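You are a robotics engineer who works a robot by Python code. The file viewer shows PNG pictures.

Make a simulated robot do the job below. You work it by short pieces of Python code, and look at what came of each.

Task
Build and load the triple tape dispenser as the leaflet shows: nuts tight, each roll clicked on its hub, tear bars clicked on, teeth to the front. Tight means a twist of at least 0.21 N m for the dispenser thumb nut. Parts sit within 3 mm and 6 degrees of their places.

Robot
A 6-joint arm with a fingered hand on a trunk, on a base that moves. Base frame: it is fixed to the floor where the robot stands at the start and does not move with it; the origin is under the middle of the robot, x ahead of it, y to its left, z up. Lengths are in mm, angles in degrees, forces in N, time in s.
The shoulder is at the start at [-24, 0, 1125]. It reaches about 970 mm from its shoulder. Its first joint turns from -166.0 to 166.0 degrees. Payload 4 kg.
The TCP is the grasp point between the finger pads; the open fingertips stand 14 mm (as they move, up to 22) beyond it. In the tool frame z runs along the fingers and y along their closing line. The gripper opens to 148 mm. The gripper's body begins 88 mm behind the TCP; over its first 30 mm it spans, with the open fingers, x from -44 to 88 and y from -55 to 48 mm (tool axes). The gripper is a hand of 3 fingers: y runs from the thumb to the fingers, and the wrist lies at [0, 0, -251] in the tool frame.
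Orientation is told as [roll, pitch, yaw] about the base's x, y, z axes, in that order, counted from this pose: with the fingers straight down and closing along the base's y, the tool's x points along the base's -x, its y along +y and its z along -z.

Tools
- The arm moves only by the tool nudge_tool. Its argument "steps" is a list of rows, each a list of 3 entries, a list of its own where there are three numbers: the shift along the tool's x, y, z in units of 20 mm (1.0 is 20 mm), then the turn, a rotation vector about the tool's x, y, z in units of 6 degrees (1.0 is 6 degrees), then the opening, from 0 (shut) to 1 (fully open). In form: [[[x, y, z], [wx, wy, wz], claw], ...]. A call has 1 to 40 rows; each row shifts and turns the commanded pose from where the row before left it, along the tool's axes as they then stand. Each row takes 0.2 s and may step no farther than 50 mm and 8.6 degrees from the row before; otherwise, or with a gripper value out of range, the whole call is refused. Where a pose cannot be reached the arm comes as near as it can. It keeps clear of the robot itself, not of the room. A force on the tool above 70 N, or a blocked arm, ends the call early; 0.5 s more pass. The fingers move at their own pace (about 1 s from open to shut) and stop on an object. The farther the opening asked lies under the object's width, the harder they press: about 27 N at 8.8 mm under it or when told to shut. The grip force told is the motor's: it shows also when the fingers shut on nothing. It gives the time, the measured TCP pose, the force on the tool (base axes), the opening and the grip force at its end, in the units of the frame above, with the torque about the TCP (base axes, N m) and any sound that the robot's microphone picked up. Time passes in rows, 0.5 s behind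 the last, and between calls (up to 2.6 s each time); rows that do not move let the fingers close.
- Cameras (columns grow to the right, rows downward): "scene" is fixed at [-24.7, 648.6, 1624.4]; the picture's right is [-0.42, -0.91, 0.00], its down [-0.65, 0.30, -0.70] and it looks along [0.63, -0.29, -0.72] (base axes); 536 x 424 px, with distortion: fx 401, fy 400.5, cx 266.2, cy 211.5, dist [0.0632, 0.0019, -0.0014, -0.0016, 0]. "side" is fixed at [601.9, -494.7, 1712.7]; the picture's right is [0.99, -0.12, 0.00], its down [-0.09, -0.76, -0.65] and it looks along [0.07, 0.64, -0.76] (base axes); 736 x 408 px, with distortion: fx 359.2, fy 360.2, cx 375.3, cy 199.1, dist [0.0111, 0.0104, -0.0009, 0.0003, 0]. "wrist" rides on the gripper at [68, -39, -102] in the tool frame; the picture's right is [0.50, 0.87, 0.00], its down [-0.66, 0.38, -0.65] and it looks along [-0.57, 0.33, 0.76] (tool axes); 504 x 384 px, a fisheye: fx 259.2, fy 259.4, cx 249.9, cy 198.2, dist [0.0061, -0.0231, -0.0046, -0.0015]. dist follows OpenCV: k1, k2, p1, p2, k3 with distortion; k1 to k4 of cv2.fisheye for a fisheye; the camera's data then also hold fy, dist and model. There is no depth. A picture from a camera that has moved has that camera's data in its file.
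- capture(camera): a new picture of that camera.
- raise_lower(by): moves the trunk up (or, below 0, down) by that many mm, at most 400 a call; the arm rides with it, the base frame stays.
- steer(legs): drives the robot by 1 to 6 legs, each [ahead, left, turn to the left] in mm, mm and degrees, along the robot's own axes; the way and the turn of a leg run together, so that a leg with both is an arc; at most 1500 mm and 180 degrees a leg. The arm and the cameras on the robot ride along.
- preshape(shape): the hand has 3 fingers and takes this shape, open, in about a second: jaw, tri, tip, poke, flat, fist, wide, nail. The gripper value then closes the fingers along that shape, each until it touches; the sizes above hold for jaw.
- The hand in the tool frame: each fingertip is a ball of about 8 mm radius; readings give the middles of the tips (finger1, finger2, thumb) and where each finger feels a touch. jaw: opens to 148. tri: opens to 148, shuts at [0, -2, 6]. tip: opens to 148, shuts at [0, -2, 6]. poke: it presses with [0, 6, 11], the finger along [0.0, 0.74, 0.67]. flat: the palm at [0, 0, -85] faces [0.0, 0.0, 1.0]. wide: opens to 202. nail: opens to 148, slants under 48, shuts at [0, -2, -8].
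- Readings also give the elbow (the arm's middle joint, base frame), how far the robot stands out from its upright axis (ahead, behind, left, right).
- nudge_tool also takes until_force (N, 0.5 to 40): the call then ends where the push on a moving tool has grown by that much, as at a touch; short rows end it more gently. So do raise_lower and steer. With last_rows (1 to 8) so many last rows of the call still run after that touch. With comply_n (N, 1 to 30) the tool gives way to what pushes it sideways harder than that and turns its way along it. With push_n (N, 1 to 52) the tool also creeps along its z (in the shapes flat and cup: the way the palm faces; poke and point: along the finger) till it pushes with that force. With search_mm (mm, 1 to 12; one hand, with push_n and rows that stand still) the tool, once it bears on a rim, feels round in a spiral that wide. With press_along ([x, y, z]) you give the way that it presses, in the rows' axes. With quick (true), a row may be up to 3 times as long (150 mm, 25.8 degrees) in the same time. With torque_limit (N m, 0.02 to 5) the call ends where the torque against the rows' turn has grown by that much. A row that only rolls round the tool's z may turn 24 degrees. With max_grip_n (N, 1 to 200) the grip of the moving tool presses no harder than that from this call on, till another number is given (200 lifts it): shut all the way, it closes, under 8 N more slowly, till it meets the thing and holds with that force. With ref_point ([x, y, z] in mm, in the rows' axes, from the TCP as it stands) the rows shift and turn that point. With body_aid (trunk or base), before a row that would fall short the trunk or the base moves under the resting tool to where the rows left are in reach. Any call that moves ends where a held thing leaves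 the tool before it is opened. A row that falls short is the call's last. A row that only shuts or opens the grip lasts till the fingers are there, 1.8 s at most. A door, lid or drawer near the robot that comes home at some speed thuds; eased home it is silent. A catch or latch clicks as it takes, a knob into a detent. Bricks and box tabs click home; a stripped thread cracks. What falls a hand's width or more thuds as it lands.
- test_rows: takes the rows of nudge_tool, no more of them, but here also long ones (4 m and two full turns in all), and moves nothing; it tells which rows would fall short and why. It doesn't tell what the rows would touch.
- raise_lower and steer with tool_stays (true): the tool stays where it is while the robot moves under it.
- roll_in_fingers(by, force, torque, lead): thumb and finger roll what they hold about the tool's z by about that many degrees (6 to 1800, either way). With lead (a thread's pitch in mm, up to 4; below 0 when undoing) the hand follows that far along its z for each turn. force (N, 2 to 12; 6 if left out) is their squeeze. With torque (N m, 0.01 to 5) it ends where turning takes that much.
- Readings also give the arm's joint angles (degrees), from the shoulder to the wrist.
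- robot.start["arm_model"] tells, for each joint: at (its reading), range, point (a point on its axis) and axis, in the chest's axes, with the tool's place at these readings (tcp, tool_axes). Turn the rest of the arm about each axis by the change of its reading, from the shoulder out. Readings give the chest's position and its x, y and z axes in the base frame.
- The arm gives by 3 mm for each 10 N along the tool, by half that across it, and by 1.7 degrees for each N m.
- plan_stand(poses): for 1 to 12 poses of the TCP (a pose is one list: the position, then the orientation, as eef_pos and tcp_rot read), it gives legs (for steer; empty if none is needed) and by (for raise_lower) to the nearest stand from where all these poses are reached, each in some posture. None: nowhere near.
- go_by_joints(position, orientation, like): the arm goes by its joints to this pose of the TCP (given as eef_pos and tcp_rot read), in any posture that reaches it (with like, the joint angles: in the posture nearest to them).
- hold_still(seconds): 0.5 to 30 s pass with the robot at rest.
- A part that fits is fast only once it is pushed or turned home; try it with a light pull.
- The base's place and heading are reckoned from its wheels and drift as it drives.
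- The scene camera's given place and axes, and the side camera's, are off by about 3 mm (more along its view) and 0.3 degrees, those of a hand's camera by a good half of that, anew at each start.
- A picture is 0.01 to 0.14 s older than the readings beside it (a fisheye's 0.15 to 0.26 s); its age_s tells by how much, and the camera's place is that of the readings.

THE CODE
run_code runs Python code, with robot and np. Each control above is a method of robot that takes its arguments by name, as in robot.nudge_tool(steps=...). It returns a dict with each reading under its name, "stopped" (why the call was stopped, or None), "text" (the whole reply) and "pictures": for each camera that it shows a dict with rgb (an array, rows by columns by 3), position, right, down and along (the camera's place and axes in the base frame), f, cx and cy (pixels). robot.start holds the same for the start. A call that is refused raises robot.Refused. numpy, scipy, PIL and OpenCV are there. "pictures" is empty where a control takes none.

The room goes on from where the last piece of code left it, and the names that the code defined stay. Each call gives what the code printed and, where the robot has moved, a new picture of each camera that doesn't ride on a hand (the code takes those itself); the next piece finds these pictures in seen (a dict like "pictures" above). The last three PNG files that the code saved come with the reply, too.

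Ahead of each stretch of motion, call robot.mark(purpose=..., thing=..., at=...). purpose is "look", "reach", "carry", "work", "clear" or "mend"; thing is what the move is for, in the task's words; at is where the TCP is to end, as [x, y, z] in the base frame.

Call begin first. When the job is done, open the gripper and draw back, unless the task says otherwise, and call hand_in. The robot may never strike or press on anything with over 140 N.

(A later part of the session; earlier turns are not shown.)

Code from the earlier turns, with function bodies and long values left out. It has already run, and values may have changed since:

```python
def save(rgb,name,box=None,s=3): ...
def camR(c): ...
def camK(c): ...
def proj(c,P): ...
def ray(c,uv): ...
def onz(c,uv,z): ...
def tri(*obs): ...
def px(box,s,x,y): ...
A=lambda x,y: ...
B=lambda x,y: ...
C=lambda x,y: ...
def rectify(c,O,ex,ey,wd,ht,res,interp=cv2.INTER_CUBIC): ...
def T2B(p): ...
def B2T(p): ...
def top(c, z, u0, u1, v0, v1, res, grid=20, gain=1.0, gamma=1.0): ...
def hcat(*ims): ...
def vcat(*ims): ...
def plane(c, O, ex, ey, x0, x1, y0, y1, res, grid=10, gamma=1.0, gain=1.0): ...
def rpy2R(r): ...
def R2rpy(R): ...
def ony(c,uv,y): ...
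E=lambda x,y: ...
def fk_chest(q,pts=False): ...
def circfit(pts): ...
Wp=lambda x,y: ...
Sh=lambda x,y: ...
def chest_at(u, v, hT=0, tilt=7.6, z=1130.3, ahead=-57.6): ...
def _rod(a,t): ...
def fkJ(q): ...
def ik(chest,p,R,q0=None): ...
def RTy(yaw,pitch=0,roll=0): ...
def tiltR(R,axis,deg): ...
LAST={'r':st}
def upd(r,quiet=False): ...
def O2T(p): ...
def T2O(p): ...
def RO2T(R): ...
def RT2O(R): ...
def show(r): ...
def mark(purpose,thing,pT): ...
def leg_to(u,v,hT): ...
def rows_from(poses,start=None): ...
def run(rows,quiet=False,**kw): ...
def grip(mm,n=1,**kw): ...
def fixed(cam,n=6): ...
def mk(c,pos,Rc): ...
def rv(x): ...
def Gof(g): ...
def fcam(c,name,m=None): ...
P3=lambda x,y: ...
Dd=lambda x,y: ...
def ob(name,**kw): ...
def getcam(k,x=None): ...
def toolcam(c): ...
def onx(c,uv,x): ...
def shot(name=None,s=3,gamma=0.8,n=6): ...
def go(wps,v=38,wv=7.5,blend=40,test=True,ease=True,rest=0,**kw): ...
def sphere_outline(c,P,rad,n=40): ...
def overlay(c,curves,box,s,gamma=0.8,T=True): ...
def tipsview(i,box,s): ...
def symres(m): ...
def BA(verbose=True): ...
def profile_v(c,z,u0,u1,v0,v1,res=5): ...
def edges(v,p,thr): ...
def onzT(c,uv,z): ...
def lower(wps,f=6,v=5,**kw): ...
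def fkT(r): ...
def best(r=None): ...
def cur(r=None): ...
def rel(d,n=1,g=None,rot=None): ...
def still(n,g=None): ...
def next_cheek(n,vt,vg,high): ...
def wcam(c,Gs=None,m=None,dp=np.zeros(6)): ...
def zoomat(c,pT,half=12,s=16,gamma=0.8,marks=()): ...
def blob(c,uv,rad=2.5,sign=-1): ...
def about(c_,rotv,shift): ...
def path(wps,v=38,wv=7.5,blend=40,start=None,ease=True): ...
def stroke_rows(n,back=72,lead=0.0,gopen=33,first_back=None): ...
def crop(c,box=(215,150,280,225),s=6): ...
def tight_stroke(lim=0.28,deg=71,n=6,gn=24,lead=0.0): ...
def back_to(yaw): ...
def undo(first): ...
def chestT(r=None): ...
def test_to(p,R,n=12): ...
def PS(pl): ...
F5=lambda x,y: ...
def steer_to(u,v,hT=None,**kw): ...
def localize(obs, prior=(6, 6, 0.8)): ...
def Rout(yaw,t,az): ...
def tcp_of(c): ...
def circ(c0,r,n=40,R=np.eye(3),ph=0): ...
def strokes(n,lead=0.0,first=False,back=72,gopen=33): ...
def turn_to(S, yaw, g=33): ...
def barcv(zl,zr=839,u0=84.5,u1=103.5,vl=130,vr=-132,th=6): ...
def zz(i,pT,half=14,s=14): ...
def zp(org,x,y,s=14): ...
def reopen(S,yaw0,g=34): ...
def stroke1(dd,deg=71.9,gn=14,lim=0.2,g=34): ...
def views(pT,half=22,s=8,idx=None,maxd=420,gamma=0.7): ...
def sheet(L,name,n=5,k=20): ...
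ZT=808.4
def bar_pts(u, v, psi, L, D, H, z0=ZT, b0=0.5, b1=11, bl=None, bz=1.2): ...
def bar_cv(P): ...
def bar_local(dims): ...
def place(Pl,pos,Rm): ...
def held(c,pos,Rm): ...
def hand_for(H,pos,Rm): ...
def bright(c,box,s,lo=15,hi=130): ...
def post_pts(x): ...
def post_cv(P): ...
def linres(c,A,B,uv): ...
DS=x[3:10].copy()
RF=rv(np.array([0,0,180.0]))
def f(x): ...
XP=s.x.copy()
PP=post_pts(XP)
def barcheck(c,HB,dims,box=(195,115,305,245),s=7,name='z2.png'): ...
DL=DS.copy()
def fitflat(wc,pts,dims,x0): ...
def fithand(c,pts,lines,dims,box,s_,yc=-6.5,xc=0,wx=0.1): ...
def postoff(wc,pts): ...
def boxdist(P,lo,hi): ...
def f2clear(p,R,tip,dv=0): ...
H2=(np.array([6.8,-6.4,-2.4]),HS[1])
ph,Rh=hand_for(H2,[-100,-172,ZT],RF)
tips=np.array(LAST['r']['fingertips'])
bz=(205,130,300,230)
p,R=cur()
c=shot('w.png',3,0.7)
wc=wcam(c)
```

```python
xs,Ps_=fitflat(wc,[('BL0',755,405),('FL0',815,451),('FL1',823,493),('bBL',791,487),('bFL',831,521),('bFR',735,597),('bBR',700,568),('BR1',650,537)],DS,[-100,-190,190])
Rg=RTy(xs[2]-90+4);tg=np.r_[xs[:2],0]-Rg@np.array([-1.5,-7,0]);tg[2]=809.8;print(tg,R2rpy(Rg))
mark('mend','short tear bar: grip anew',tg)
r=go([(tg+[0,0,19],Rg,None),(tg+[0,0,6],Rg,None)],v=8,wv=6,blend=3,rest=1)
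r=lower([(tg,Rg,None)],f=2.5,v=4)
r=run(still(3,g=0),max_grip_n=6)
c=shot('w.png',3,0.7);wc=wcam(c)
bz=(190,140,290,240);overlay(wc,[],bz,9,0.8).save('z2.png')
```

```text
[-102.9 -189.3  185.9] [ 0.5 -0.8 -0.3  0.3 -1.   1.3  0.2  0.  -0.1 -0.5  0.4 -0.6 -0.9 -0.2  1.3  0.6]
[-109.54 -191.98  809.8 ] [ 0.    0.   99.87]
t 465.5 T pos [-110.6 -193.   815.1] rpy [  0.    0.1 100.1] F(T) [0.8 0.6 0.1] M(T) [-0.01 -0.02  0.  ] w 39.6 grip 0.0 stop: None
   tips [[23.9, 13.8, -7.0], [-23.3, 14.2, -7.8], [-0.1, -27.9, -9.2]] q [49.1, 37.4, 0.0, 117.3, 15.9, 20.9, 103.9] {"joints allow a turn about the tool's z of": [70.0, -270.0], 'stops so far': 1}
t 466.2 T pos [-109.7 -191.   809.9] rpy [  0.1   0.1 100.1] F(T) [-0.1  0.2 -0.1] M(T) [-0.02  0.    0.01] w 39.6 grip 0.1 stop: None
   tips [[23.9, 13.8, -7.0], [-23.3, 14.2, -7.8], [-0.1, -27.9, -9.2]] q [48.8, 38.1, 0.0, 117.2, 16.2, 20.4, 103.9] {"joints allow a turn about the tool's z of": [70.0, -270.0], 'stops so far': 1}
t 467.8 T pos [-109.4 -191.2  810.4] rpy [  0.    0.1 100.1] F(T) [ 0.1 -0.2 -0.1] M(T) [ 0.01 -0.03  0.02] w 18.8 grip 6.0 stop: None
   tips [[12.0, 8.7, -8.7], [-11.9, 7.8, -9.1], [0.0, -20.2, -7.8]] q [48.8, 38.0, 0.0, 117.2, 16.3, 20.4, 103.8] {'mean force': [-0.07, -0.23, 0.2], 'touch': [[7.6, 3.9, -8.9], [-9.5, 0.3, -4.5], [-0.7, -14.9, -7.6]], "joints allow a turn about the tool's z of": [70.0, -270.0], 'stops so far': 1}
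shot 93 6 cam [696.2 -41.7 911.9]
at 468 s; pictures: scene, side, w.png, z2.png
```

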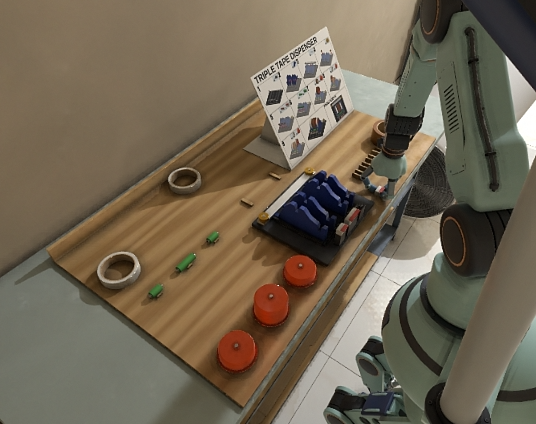

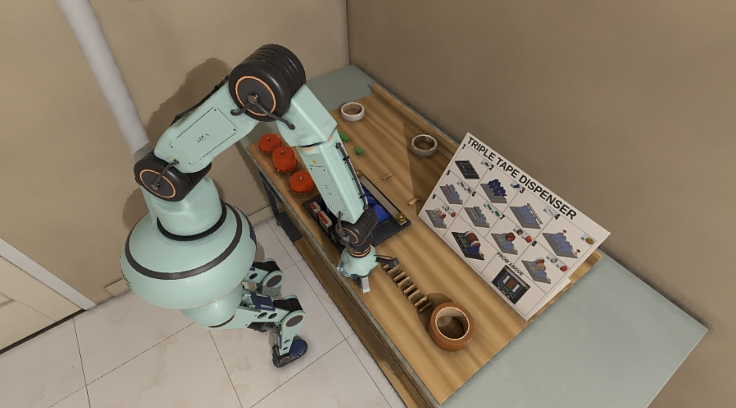

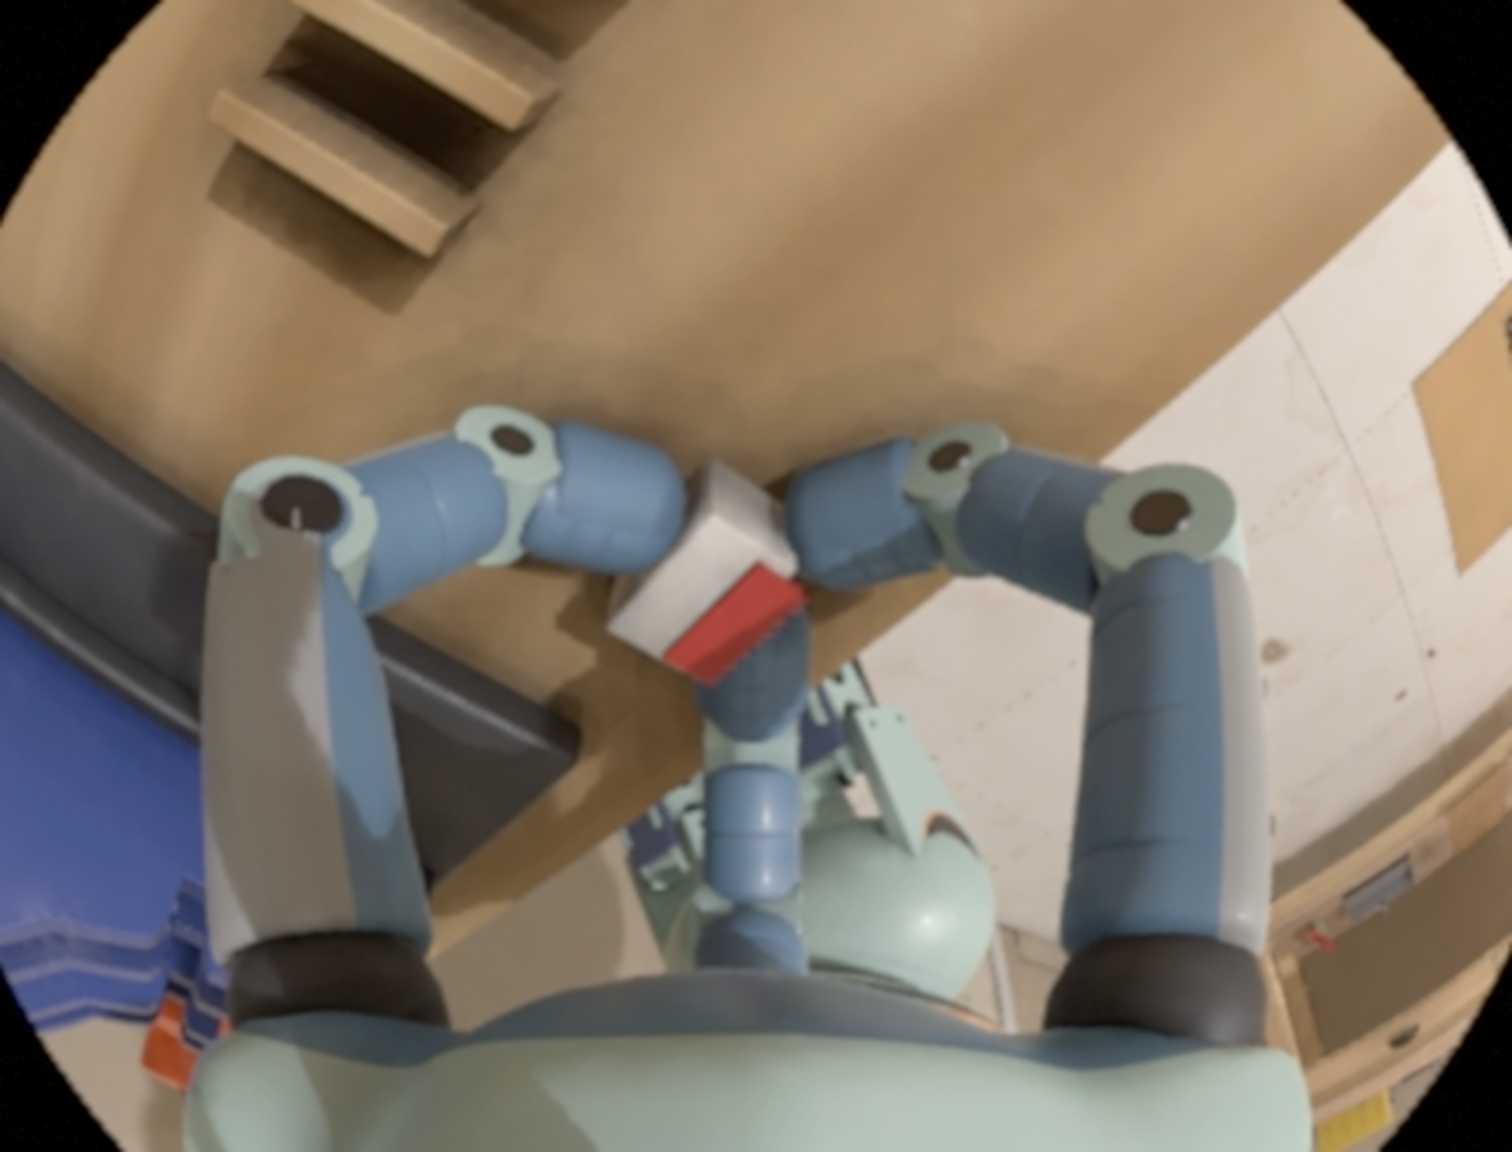

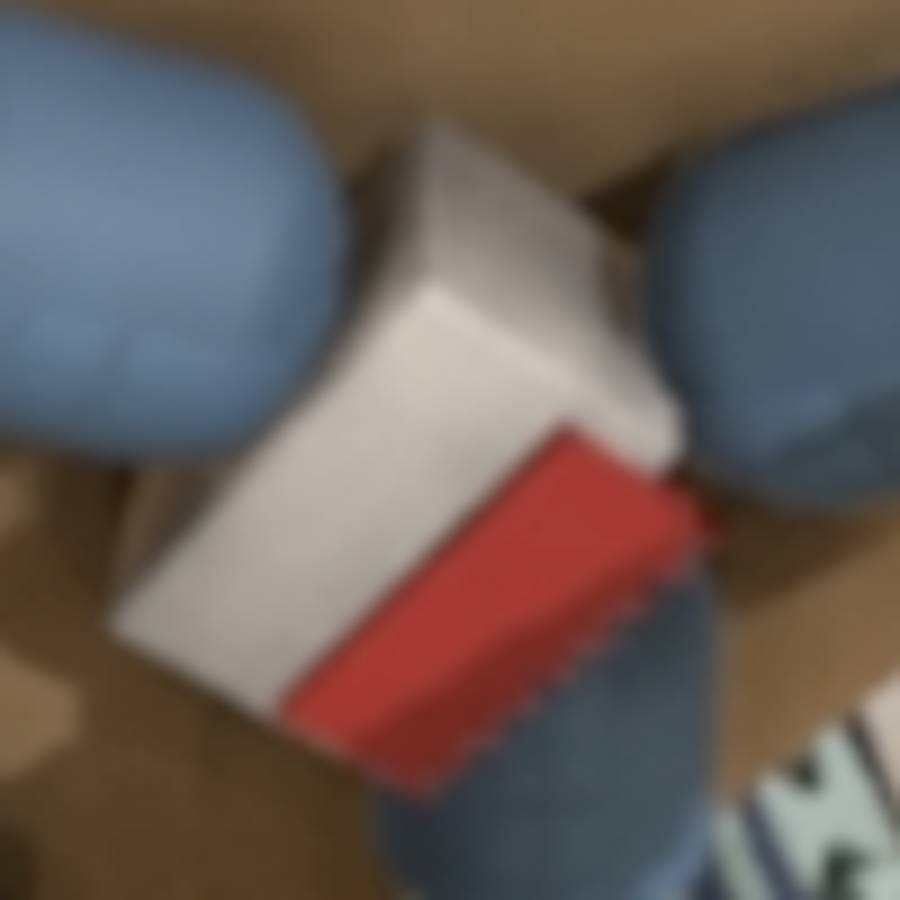

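```python
HS=fithand(c,[('BL0',430,118),('BL1',432,285),('FL1',690,440),('bBL',567,422),('bFL',728,530),('bFR',424,808),('bBR',277,715),('BR1',104,625)],[('BL0','FL0',580,205),('BR0','BR1',128,500)],DS,bz,9,yc=-6.8,xc=-2,wx=0.3)
ph,Rh=hand_for(HS,[-100.3,-54.1,874.5],RF);print(ph,R2rpy(Rh),[round(f2clear(*hand_for(HS,[-100.4,-54.2,z],RF),[-11.9,7.8,-9.]),1) for z in (870,866,862.3)])
p,R=cur()
mark('mend','short tear bar back to the right post',ph-[0,0,12])
r=go([(p+[0,0,45],R,None),([ph[0],-120,897],Rh,None),(ph+[0,-8,22],Rh,None),(ph+[0,0,10],Rh,None),(ph,Rh,None)],v=24,blend=14,rest=3)
c=shot('w.png',3,0.7);barcheck(c,HS,DS,box=(165,110,325,280),s=5)
```

```text
[-1.4 -7.9 -2.4  0.  -1.8  9.3] [ 0.6 -0.5 -0.2 -0.5 -0.7  0.7  0.6  0.2  0.1 -0.6 -0.1 -0.8 -0.6  0.5  0.5  0.6 -0.6  0.4  0.2 -0.8]
[-107.89  -56.83  872.22] [ 0.19  1.76 99.27] [np.float64(17.7), np.float64(17.6), np.float64(18.1)]
t 470.5 T pos [-106.7  -58.2  871.6] rpy [ 0.1  1.7 99. ] F(T) [ 0.2  0.1 -0.8] M(T) [ 0.03 -0.01  0.01] w 17.4 grip 6.4 stop: None
   tips [[12.8, 6.8, -9.0], [-11.4, 7.0, -8.9], [0.0, -20.2, -7.8]] q [34.5, 20.7, 0.0, 136.4, 11.4, 15.7, 123.6] {'mean force': [0.3, -0.02, -0.23], 'touch': [[8.5, 2.7, -8.5], [-9.4, 0.6, -4.4], [-2.2, -15.2, -7.2]], "joints allow a turn about the tool's z of": [50.0, -290.0], 'stops so far': 1}
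shot 94 6 cam [629.5  76.  973.9]
bar in T [-99.1 -55.5 873.5] [-0. -0.  1.] 179.7
at 471 s; pictures: scene, side, z3.png, w.png, z2.png
```

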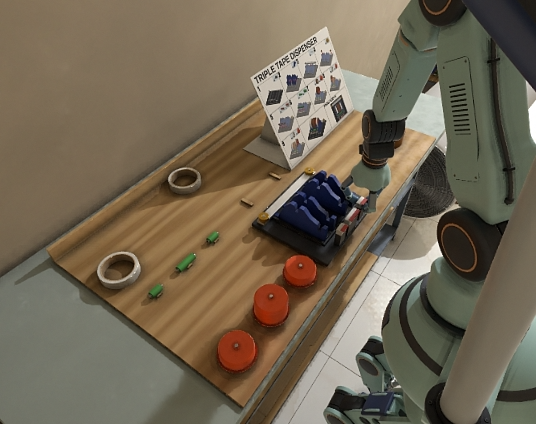

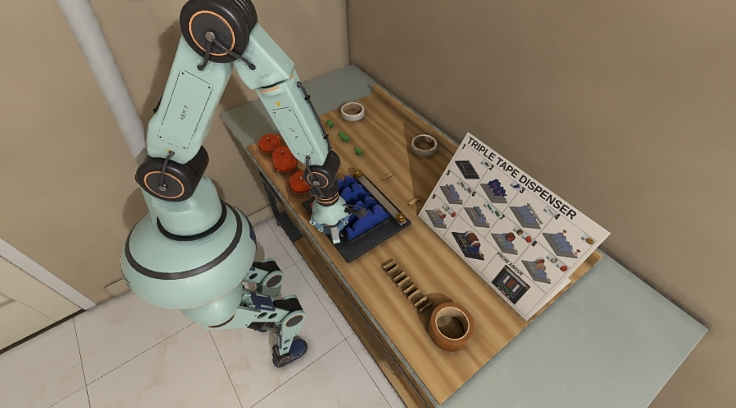

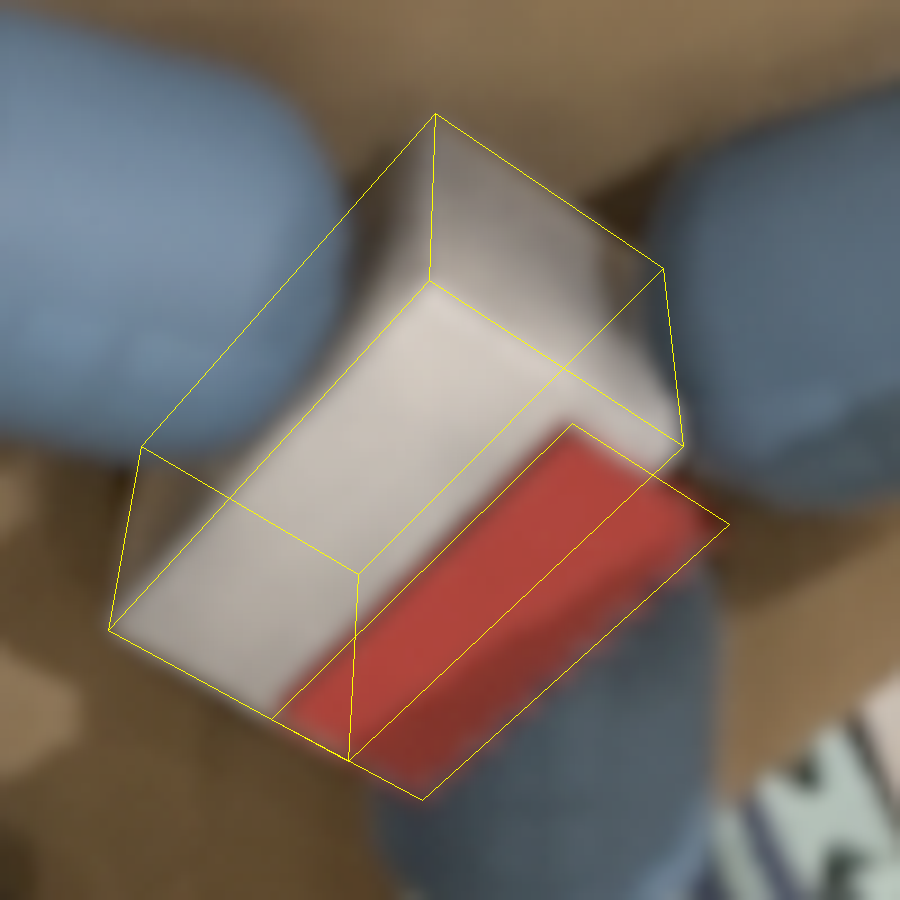

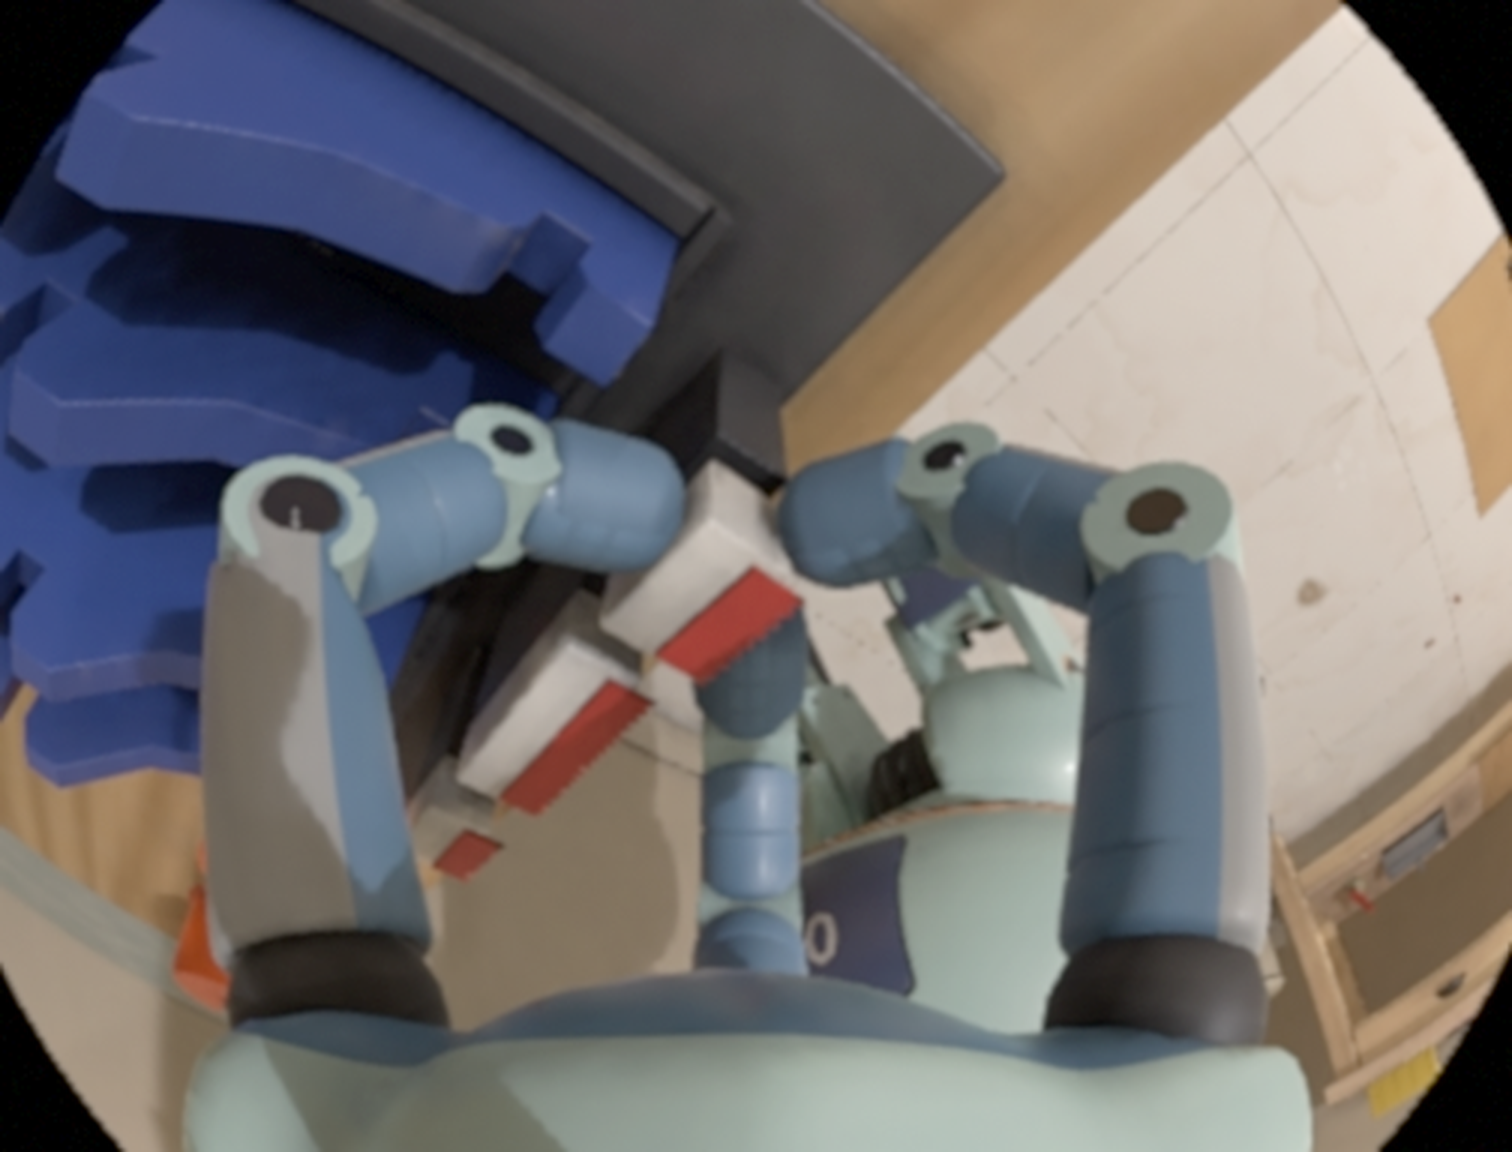

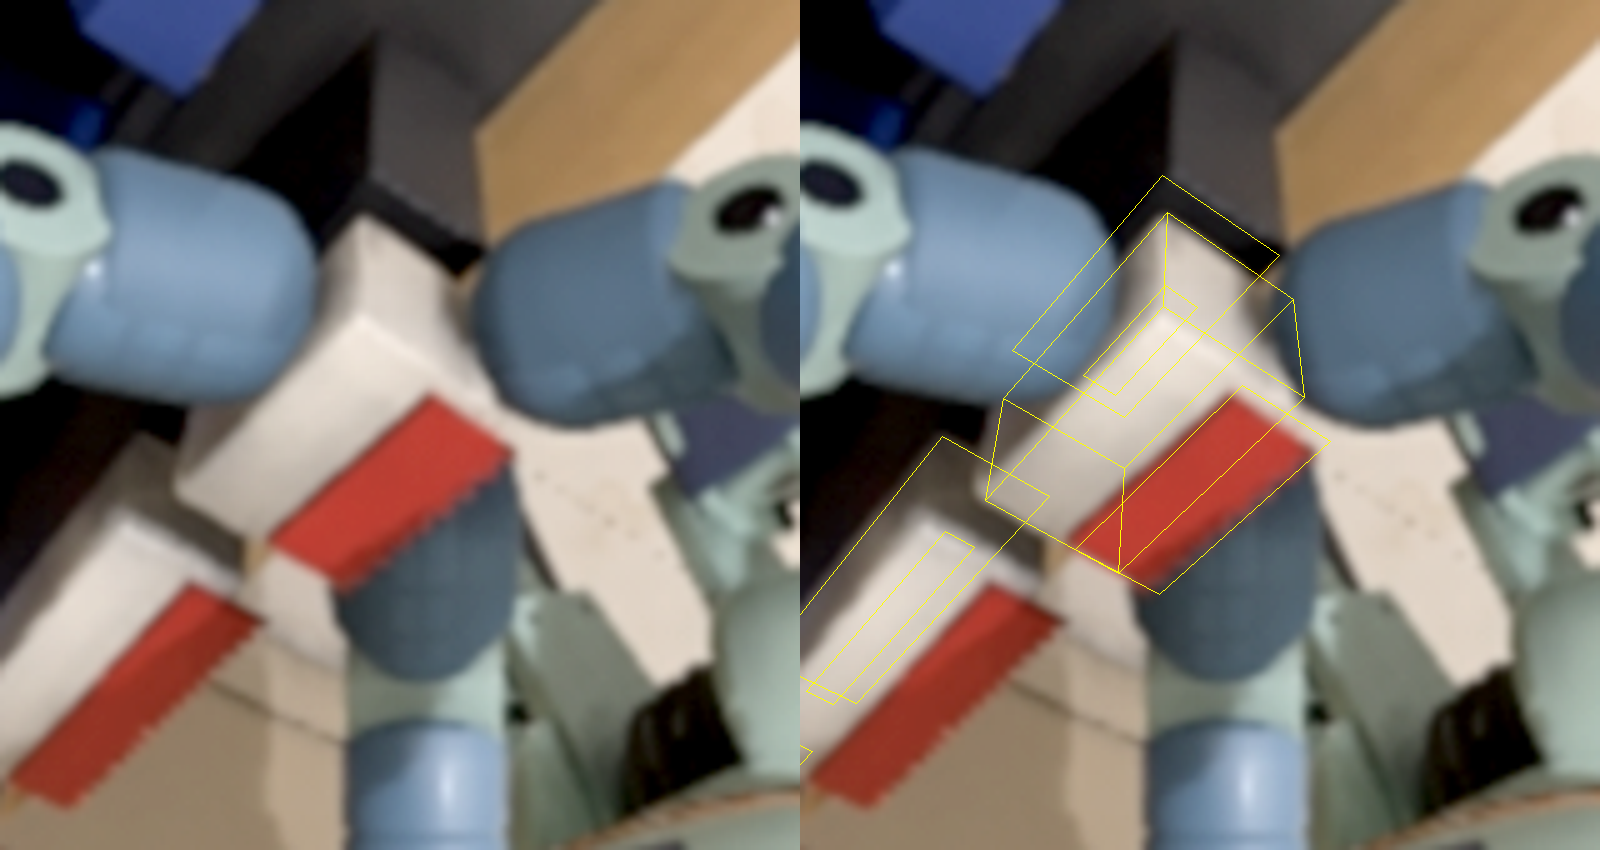

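```python
import inspect
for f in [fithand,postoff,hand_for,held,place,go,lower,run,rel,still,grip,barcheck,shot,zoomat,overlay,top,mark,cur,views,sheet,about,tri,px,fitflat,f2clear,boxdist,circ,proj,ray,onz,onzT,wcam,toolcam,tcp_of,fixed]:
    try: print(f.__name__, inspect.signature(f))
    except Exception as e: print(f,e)
print(HS, DS, DL, RF)
print(cur())
print(PP, XP)
bb=(165,110,325,280)
pts=[('BL0',(364,213)),('BL1',(360,316)),('bBL',(432,394)),('bFL',(516,453)),('bFR',(337,597)),('bBR',(266,542)),('BR1',(174,490))]
try:
    HS2=fithand(c,pts,[],DS,bb,5,yc=-6.8,xc=-2,wx=0.3)
    print(HS2)
except Exception as e:
    import traceback; traceback.print_exc()
```

```text
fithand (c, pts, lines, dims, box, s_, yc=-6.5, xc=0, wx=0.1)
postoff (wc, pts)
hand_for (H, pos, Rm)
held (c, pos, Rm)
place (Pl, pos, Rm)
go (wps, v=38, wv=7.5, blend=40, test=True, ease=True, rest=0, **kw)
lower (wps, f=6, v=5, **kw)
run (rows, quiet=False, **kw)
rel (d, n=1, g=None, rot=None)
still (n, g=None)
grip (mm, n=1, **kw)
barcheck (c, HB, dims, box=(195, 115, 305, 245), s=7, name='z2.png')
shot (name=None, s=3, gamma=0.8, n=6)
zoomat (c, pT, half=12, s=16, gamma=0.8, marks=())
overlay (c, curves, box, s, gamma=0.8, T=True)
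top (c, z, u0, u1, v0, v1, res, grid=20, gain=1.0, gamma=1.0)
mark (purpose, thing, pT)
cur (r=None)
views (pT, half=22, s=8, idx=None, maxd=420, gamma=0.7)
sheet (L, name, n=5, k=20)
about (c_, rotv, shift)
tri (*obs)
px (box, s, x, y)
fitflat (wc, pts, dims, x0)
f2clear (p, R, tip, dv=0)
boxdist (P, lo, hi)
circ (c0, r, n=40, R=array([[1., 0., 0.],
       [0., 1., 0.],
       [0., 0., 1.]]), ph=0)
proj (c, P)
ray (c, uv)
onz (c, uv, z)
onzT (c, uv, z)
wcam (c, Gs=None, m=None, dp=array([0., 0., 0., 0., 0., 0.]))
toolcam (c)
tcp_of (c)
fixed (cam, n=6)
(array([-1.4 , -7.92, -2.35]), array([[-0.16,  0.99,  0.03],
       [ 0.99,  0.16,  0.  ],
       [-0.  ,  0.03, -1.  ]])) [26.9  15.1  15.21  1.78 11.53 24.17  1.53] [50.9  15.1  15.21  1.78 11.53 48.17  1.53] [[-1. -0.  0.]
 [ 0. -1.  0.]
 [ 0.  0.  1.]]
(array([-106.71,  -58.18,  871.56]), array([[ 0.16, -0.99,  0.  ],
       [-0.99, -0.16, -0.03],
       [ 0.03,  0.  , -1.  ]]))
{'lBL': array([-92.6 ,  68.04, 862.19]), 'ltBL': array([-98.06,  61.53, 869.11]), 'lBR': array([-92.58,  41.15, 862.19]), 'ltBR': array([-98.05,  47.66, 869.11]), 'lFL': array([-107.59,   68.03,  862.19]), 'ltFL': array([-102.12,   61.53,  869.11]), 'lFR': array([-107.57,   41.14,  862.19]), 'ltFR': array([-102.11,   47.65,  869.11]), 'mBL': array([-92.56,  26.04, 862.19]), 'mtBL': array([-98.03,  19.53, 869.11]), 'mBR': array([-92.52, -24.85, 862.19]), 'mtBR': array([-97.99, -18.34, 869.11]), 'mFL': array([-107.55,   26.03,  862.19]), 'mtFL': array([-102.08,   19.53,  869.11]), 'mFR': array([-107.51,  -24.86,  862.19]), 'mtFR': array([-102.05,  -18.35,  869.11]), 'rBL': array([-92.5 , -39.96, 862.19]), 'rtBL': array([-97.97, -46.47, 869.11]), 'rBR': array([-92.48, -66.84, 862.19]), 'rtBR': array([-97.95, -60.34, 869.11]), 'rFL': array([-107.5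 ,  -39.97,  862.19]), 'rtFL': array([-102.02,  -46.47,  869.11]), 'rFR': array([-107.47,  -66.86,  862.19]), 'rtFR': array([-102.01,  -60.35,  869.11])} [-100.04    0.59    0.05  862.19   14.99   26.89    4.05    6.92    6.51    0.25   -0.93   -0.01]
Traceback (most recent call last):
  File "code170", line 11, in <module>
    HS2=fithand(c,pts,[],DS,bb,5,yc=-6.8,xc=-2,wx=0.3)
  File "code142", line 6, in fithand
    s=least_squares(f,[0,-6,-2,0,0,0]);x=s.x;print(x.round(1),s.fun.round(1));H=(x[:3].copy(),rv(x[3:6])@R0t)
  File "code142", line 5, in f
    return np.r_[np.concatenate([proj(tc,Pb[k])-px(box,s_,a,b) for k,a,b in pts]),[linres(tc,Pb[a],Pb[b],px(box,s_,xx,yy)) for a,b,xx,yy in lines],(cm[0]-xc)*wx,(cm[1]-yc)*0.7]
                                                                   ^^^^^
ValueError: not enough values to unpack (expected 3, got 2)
at 471 s; pictures: none, as the robot has not moved
```

```python
pts=[(k,a,b) for k,(a,b) in pts]
HS2=fithand(c,pts,[],DS,bb,5,yc=-6.8,xc=-2,wx=0.3)
print(HS2)
barcheck(c,HS2,DS,bb,5)
wc=wcam(c)
try:
    print(postoff(wc,[('rBR',px(bb,5,367,176)),('rFR',px(bb,5,486,252))]))
except Exception as e:
    import traceback; traceback.print_exc()
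p,R=cur()
print(p+R@HS2[0], R2rpy(R@HS2[1]))
print(hand_for(HS2,np.array([-100,-53.4,872]),RF))
```

```text
[-2.4 -8.2 -1.2 -0.4  0.2 11.8] [ 0.6  0.8 -0.2 -0.5  0.2  0.1  0.  -0.   0.8 -1.1 -1.   0.4 -0.1  0.4 -0.1 -1. ]
(array([-2.43, -8.18, -1.19]), array([[-0.2 ,  0.98, -0.  ],
       [ 0.98,  0.2 , -0.01],
       [-0.01, -0.  , -1.  ]]))
bar in T [-99.  -54.5 872.3] [0.   0.03 1.  ] 177.1
[-0.4 -0.5  0.1 -0. ] [ 0.2 -0.4 -0.3  0.4  0.1 -0. ]
({'lBL': array([-93.15,  67.56, 862.18]), 'ltBL': array([-98.6 ,  61.03, 869.1 ]), 'lBR': array([-93.08,  40.67, 862.18]), 'ltBR': array([-98.56,  47.16, 869.1 ]), 'lFL': array([-108.14,   67.52,  862.18]), 'ltFL': array([-102.65,   61.02,  869.1 ]), 'lFR': array([-108.07,   40.63,  862.18]), 'ltFR': array([-102.62,   47.15,  869.1 ]), 'mBL': array([-93.04,  25.56, 862.18]), 'mtBL': array([-98.49,  19.03, 869.1 ]), 'mBR': array([-92.91, -25.33, 862.18]), 'mtBR': array([-98.39, -18.84, 869.1 ]), 'mFL': array([-108.03,   25.52,  862.18]), 'mtFL': array([-102.55,   19.02,  869.1 ]), 'mFR': array([-107.9 ,  -25.37,  862.18]), 'mtFR': array([-102.45,  -18.85,  869.1 ]), 'rBL': array([-92.87, -40.44, 862.18]), 'rtBL': array([-98.32, -46.97, 869.1 ]), 'rBR': array([-92.8 , -67.33, 862.18]), 'rtBR': array([-98.28, -60.84, 869.1 ]), 'rFL': array([-107.86,  -40.48,  862.18]), 'rtFL': array([-102.37,  -46.98,  869.1 ]), 'rFR': array([-107.79,  -67.37,  862.18]), 'rtFR': array([-102.34,  -60.85,  869.1 ])}, array([-100.47,    0.09,    0.15,  862.18,   14.99,   26.89,    4.05,    6.92,    6.51,    0.25,   -0.93,   -0.01]))
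[-99.02 -54.46 872.66] [178.07   0.11  -2.79]
(array([-107.5 ,  -57.45,  870.74]), array([[ 0.2 , -0.98,  0.01],
       [-0.98, -0.2 ,  0.  ],
       [-0.  , -0.01, -1.  ]]))
at 471 s; pictures: z3.png, z2.png
```

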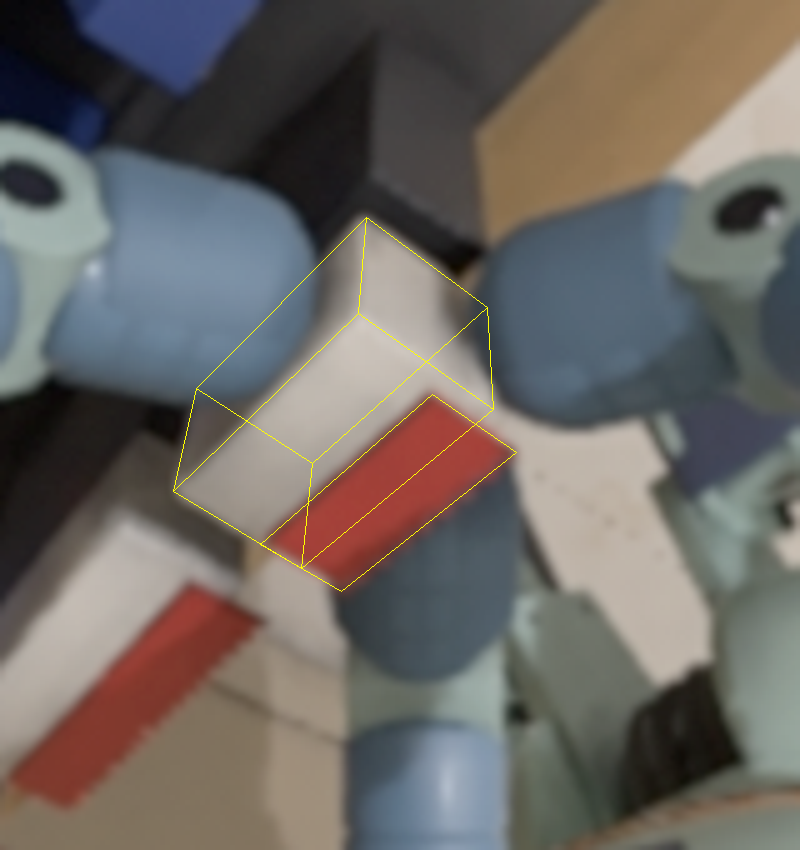

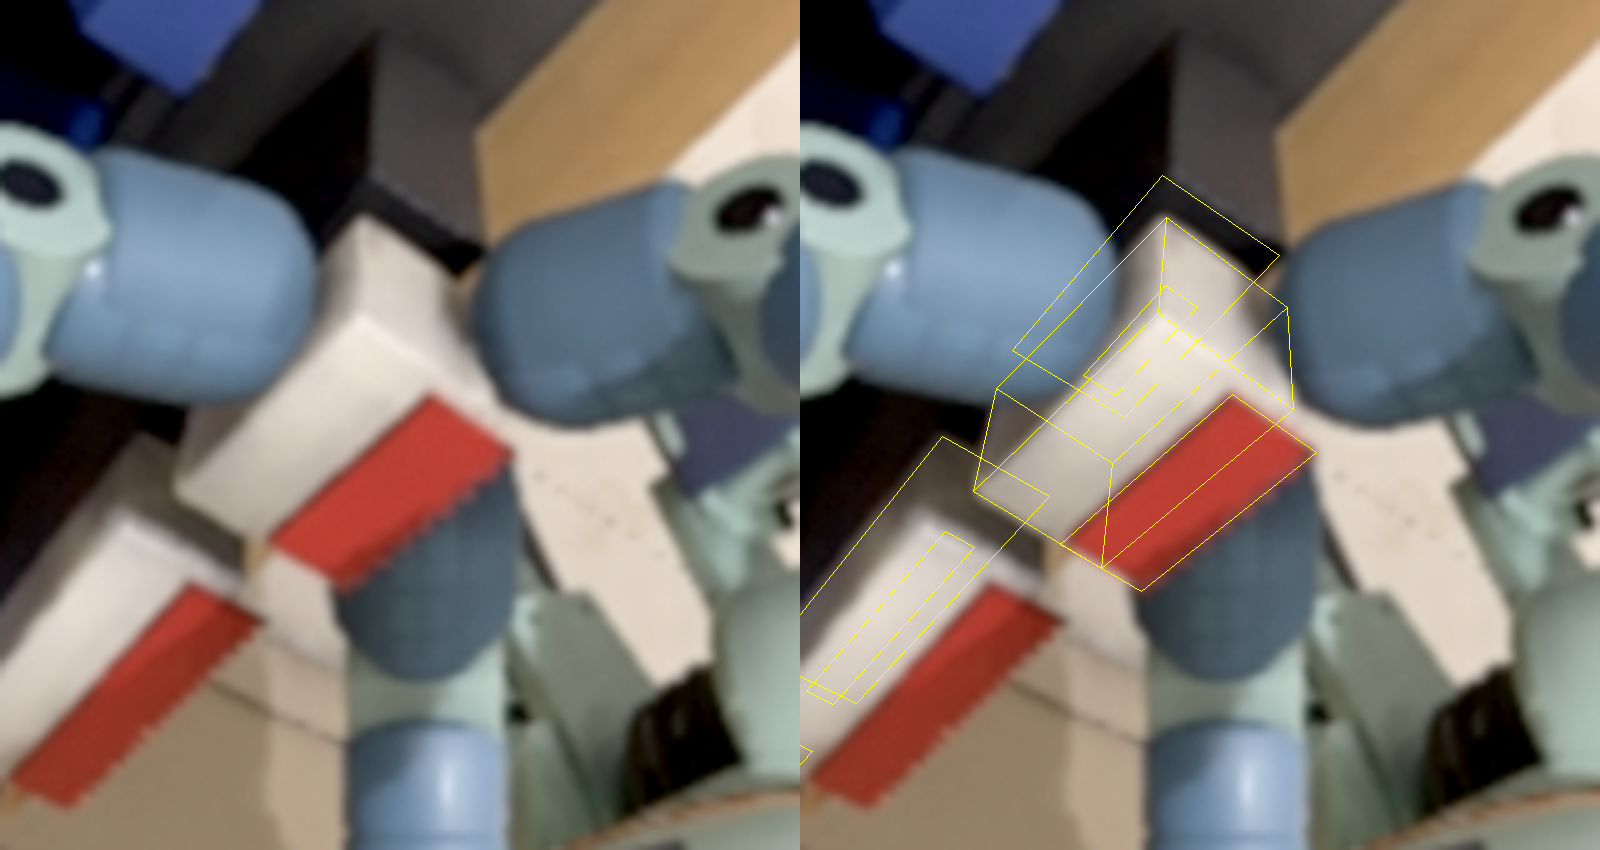

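```python
HS=HS2
pt,Rt=hand_for(HS,np.array([-100.3,-53.9,870.3]),RF)
print(pt,R2rpy(Rt))
mark('carry','right short tear bar',pt-[0,0,8])
r=go([(pt,Rt,None)],v=3,wv=1.5,rest=2)
c=shot()
p,R=cur(); print(p,R2rpy(R), p+R@HS[0])
down=[float(x) for x in R.T@[0,0,-1]]
barcheck(c,HS,DS,bb,5)
```

```text
[-107.8   -57.95  869.04] [ -0.4   -0.17 101.79]
t 471.8 T pos [-106.9  -56.7  870.1] rpy [ -0.5  -0.2 101.9] F(T) [0.  0.4 2.6] M(T) [ 0.03 -0.01  0.  ] w 17.3 grip 6.0 stop: None
   tips [[12.8, 6.8, -9.0], [-11.4, 7.0, -8.9], [0.0, -20.2, -7.8]] q [35.5, 21.2, 0.0, 135.9, 16.5, 17.2, 114.9] {'mean force': [-0.19, -0.01, 1.82], 'touch': [[8.1, 2.7, -7.7], [-9.4, -0.6, -4.1], [-1.6, -15.0, -5.8]], "joints allow a turn about the tool's z of": [60.0, -290.0], 'stops so far': 1}
shot 95 6 cam [631.5  78.4 972. ]
[-106.95  -56.66  870.13] [ -0.5   -0.2  101.91] [-99.45 -52.6  871.41]
bar in T [-99.4 -52.5 871.4] [-0. -0.  1.] 180.0
at 472 s; pictures: scene, side, z2.png
```

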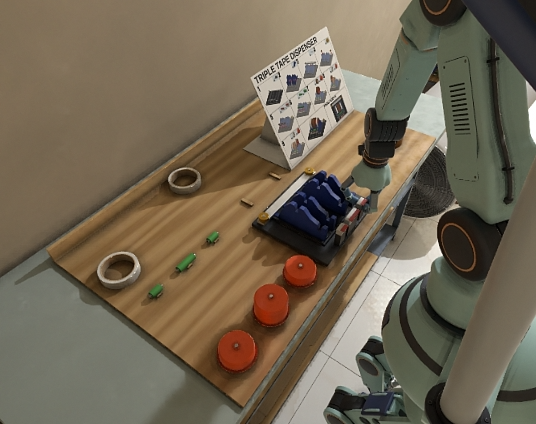

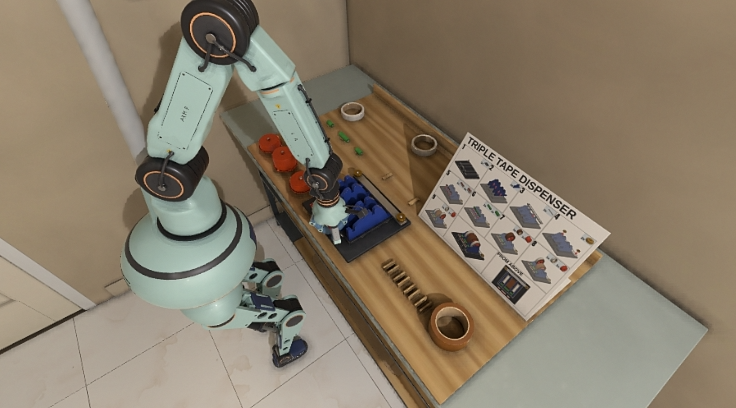

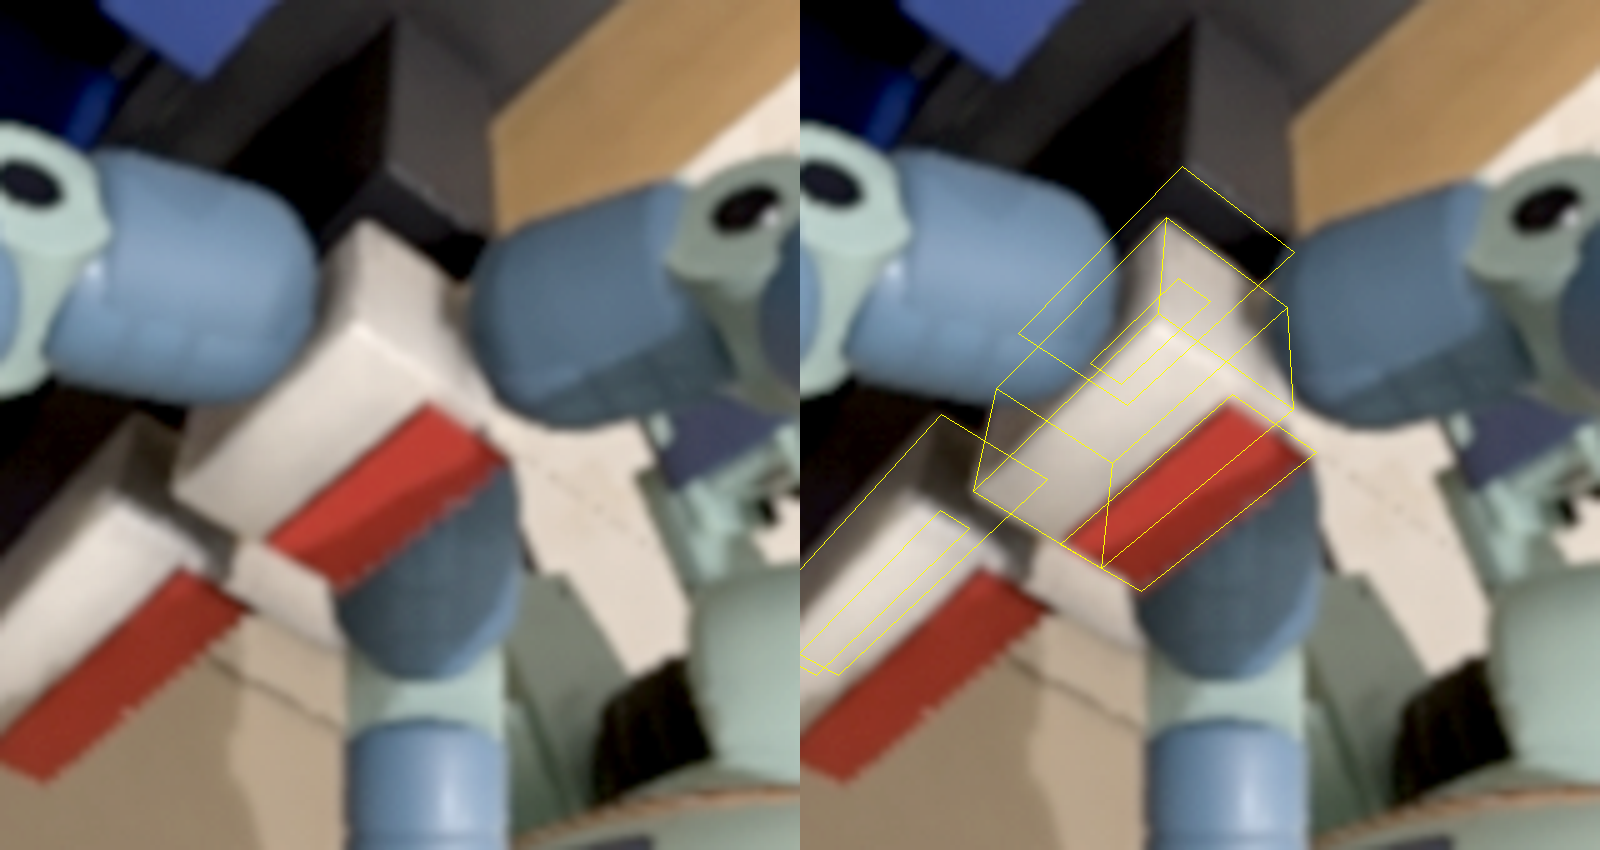

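```python
pts=[('BL0',365,217),('BL1',358,325),('bBL',429,402),('bFL',510,460),('bFR',335,600),('bBR',265,545),('BR1',173,491)]
HS2=fithand(c,pts,[],DS,bb,5,yc=-6.8,xc=-2,wx=0.3)
barcheck(c,HS2,DS,bb,5)
wc=wcam(c)
o=postoff(wc,[('rBR',px(bb,5,386,169)),('mBR',px(bb,5,137,414))])
Pp=o[0]; print(np.mean([Pp[k] for k in ['rBL','rBR','rFL','rFR']],0))
print(p+R@HS2[0], R2rpy(R@HS2[1]))
```

```text
[-2.8 -7.9 -1.1 -0.8  1.6 11.8] [ 0.5  1.1 -0.4 -0.7  0.1  0.1  0.5  0.1  0.8 -1.3 -1.2  0.2 -0.   0.5 -0.3 -0.9]
bar in T [-99.7 -52.2 871.3] [0.   0.02 1.  ] 180.0
[ 0.3  0.  -0.4  0.3] [-0.5 -0.2  0.7  0.2 -0.5  0.2]
[-100.01  -53.4   862.46]
[-99.77 -52.33 871.32] [178.62   0.15   0.11]
at 472 s; pictures: z3.png, z2.png
```

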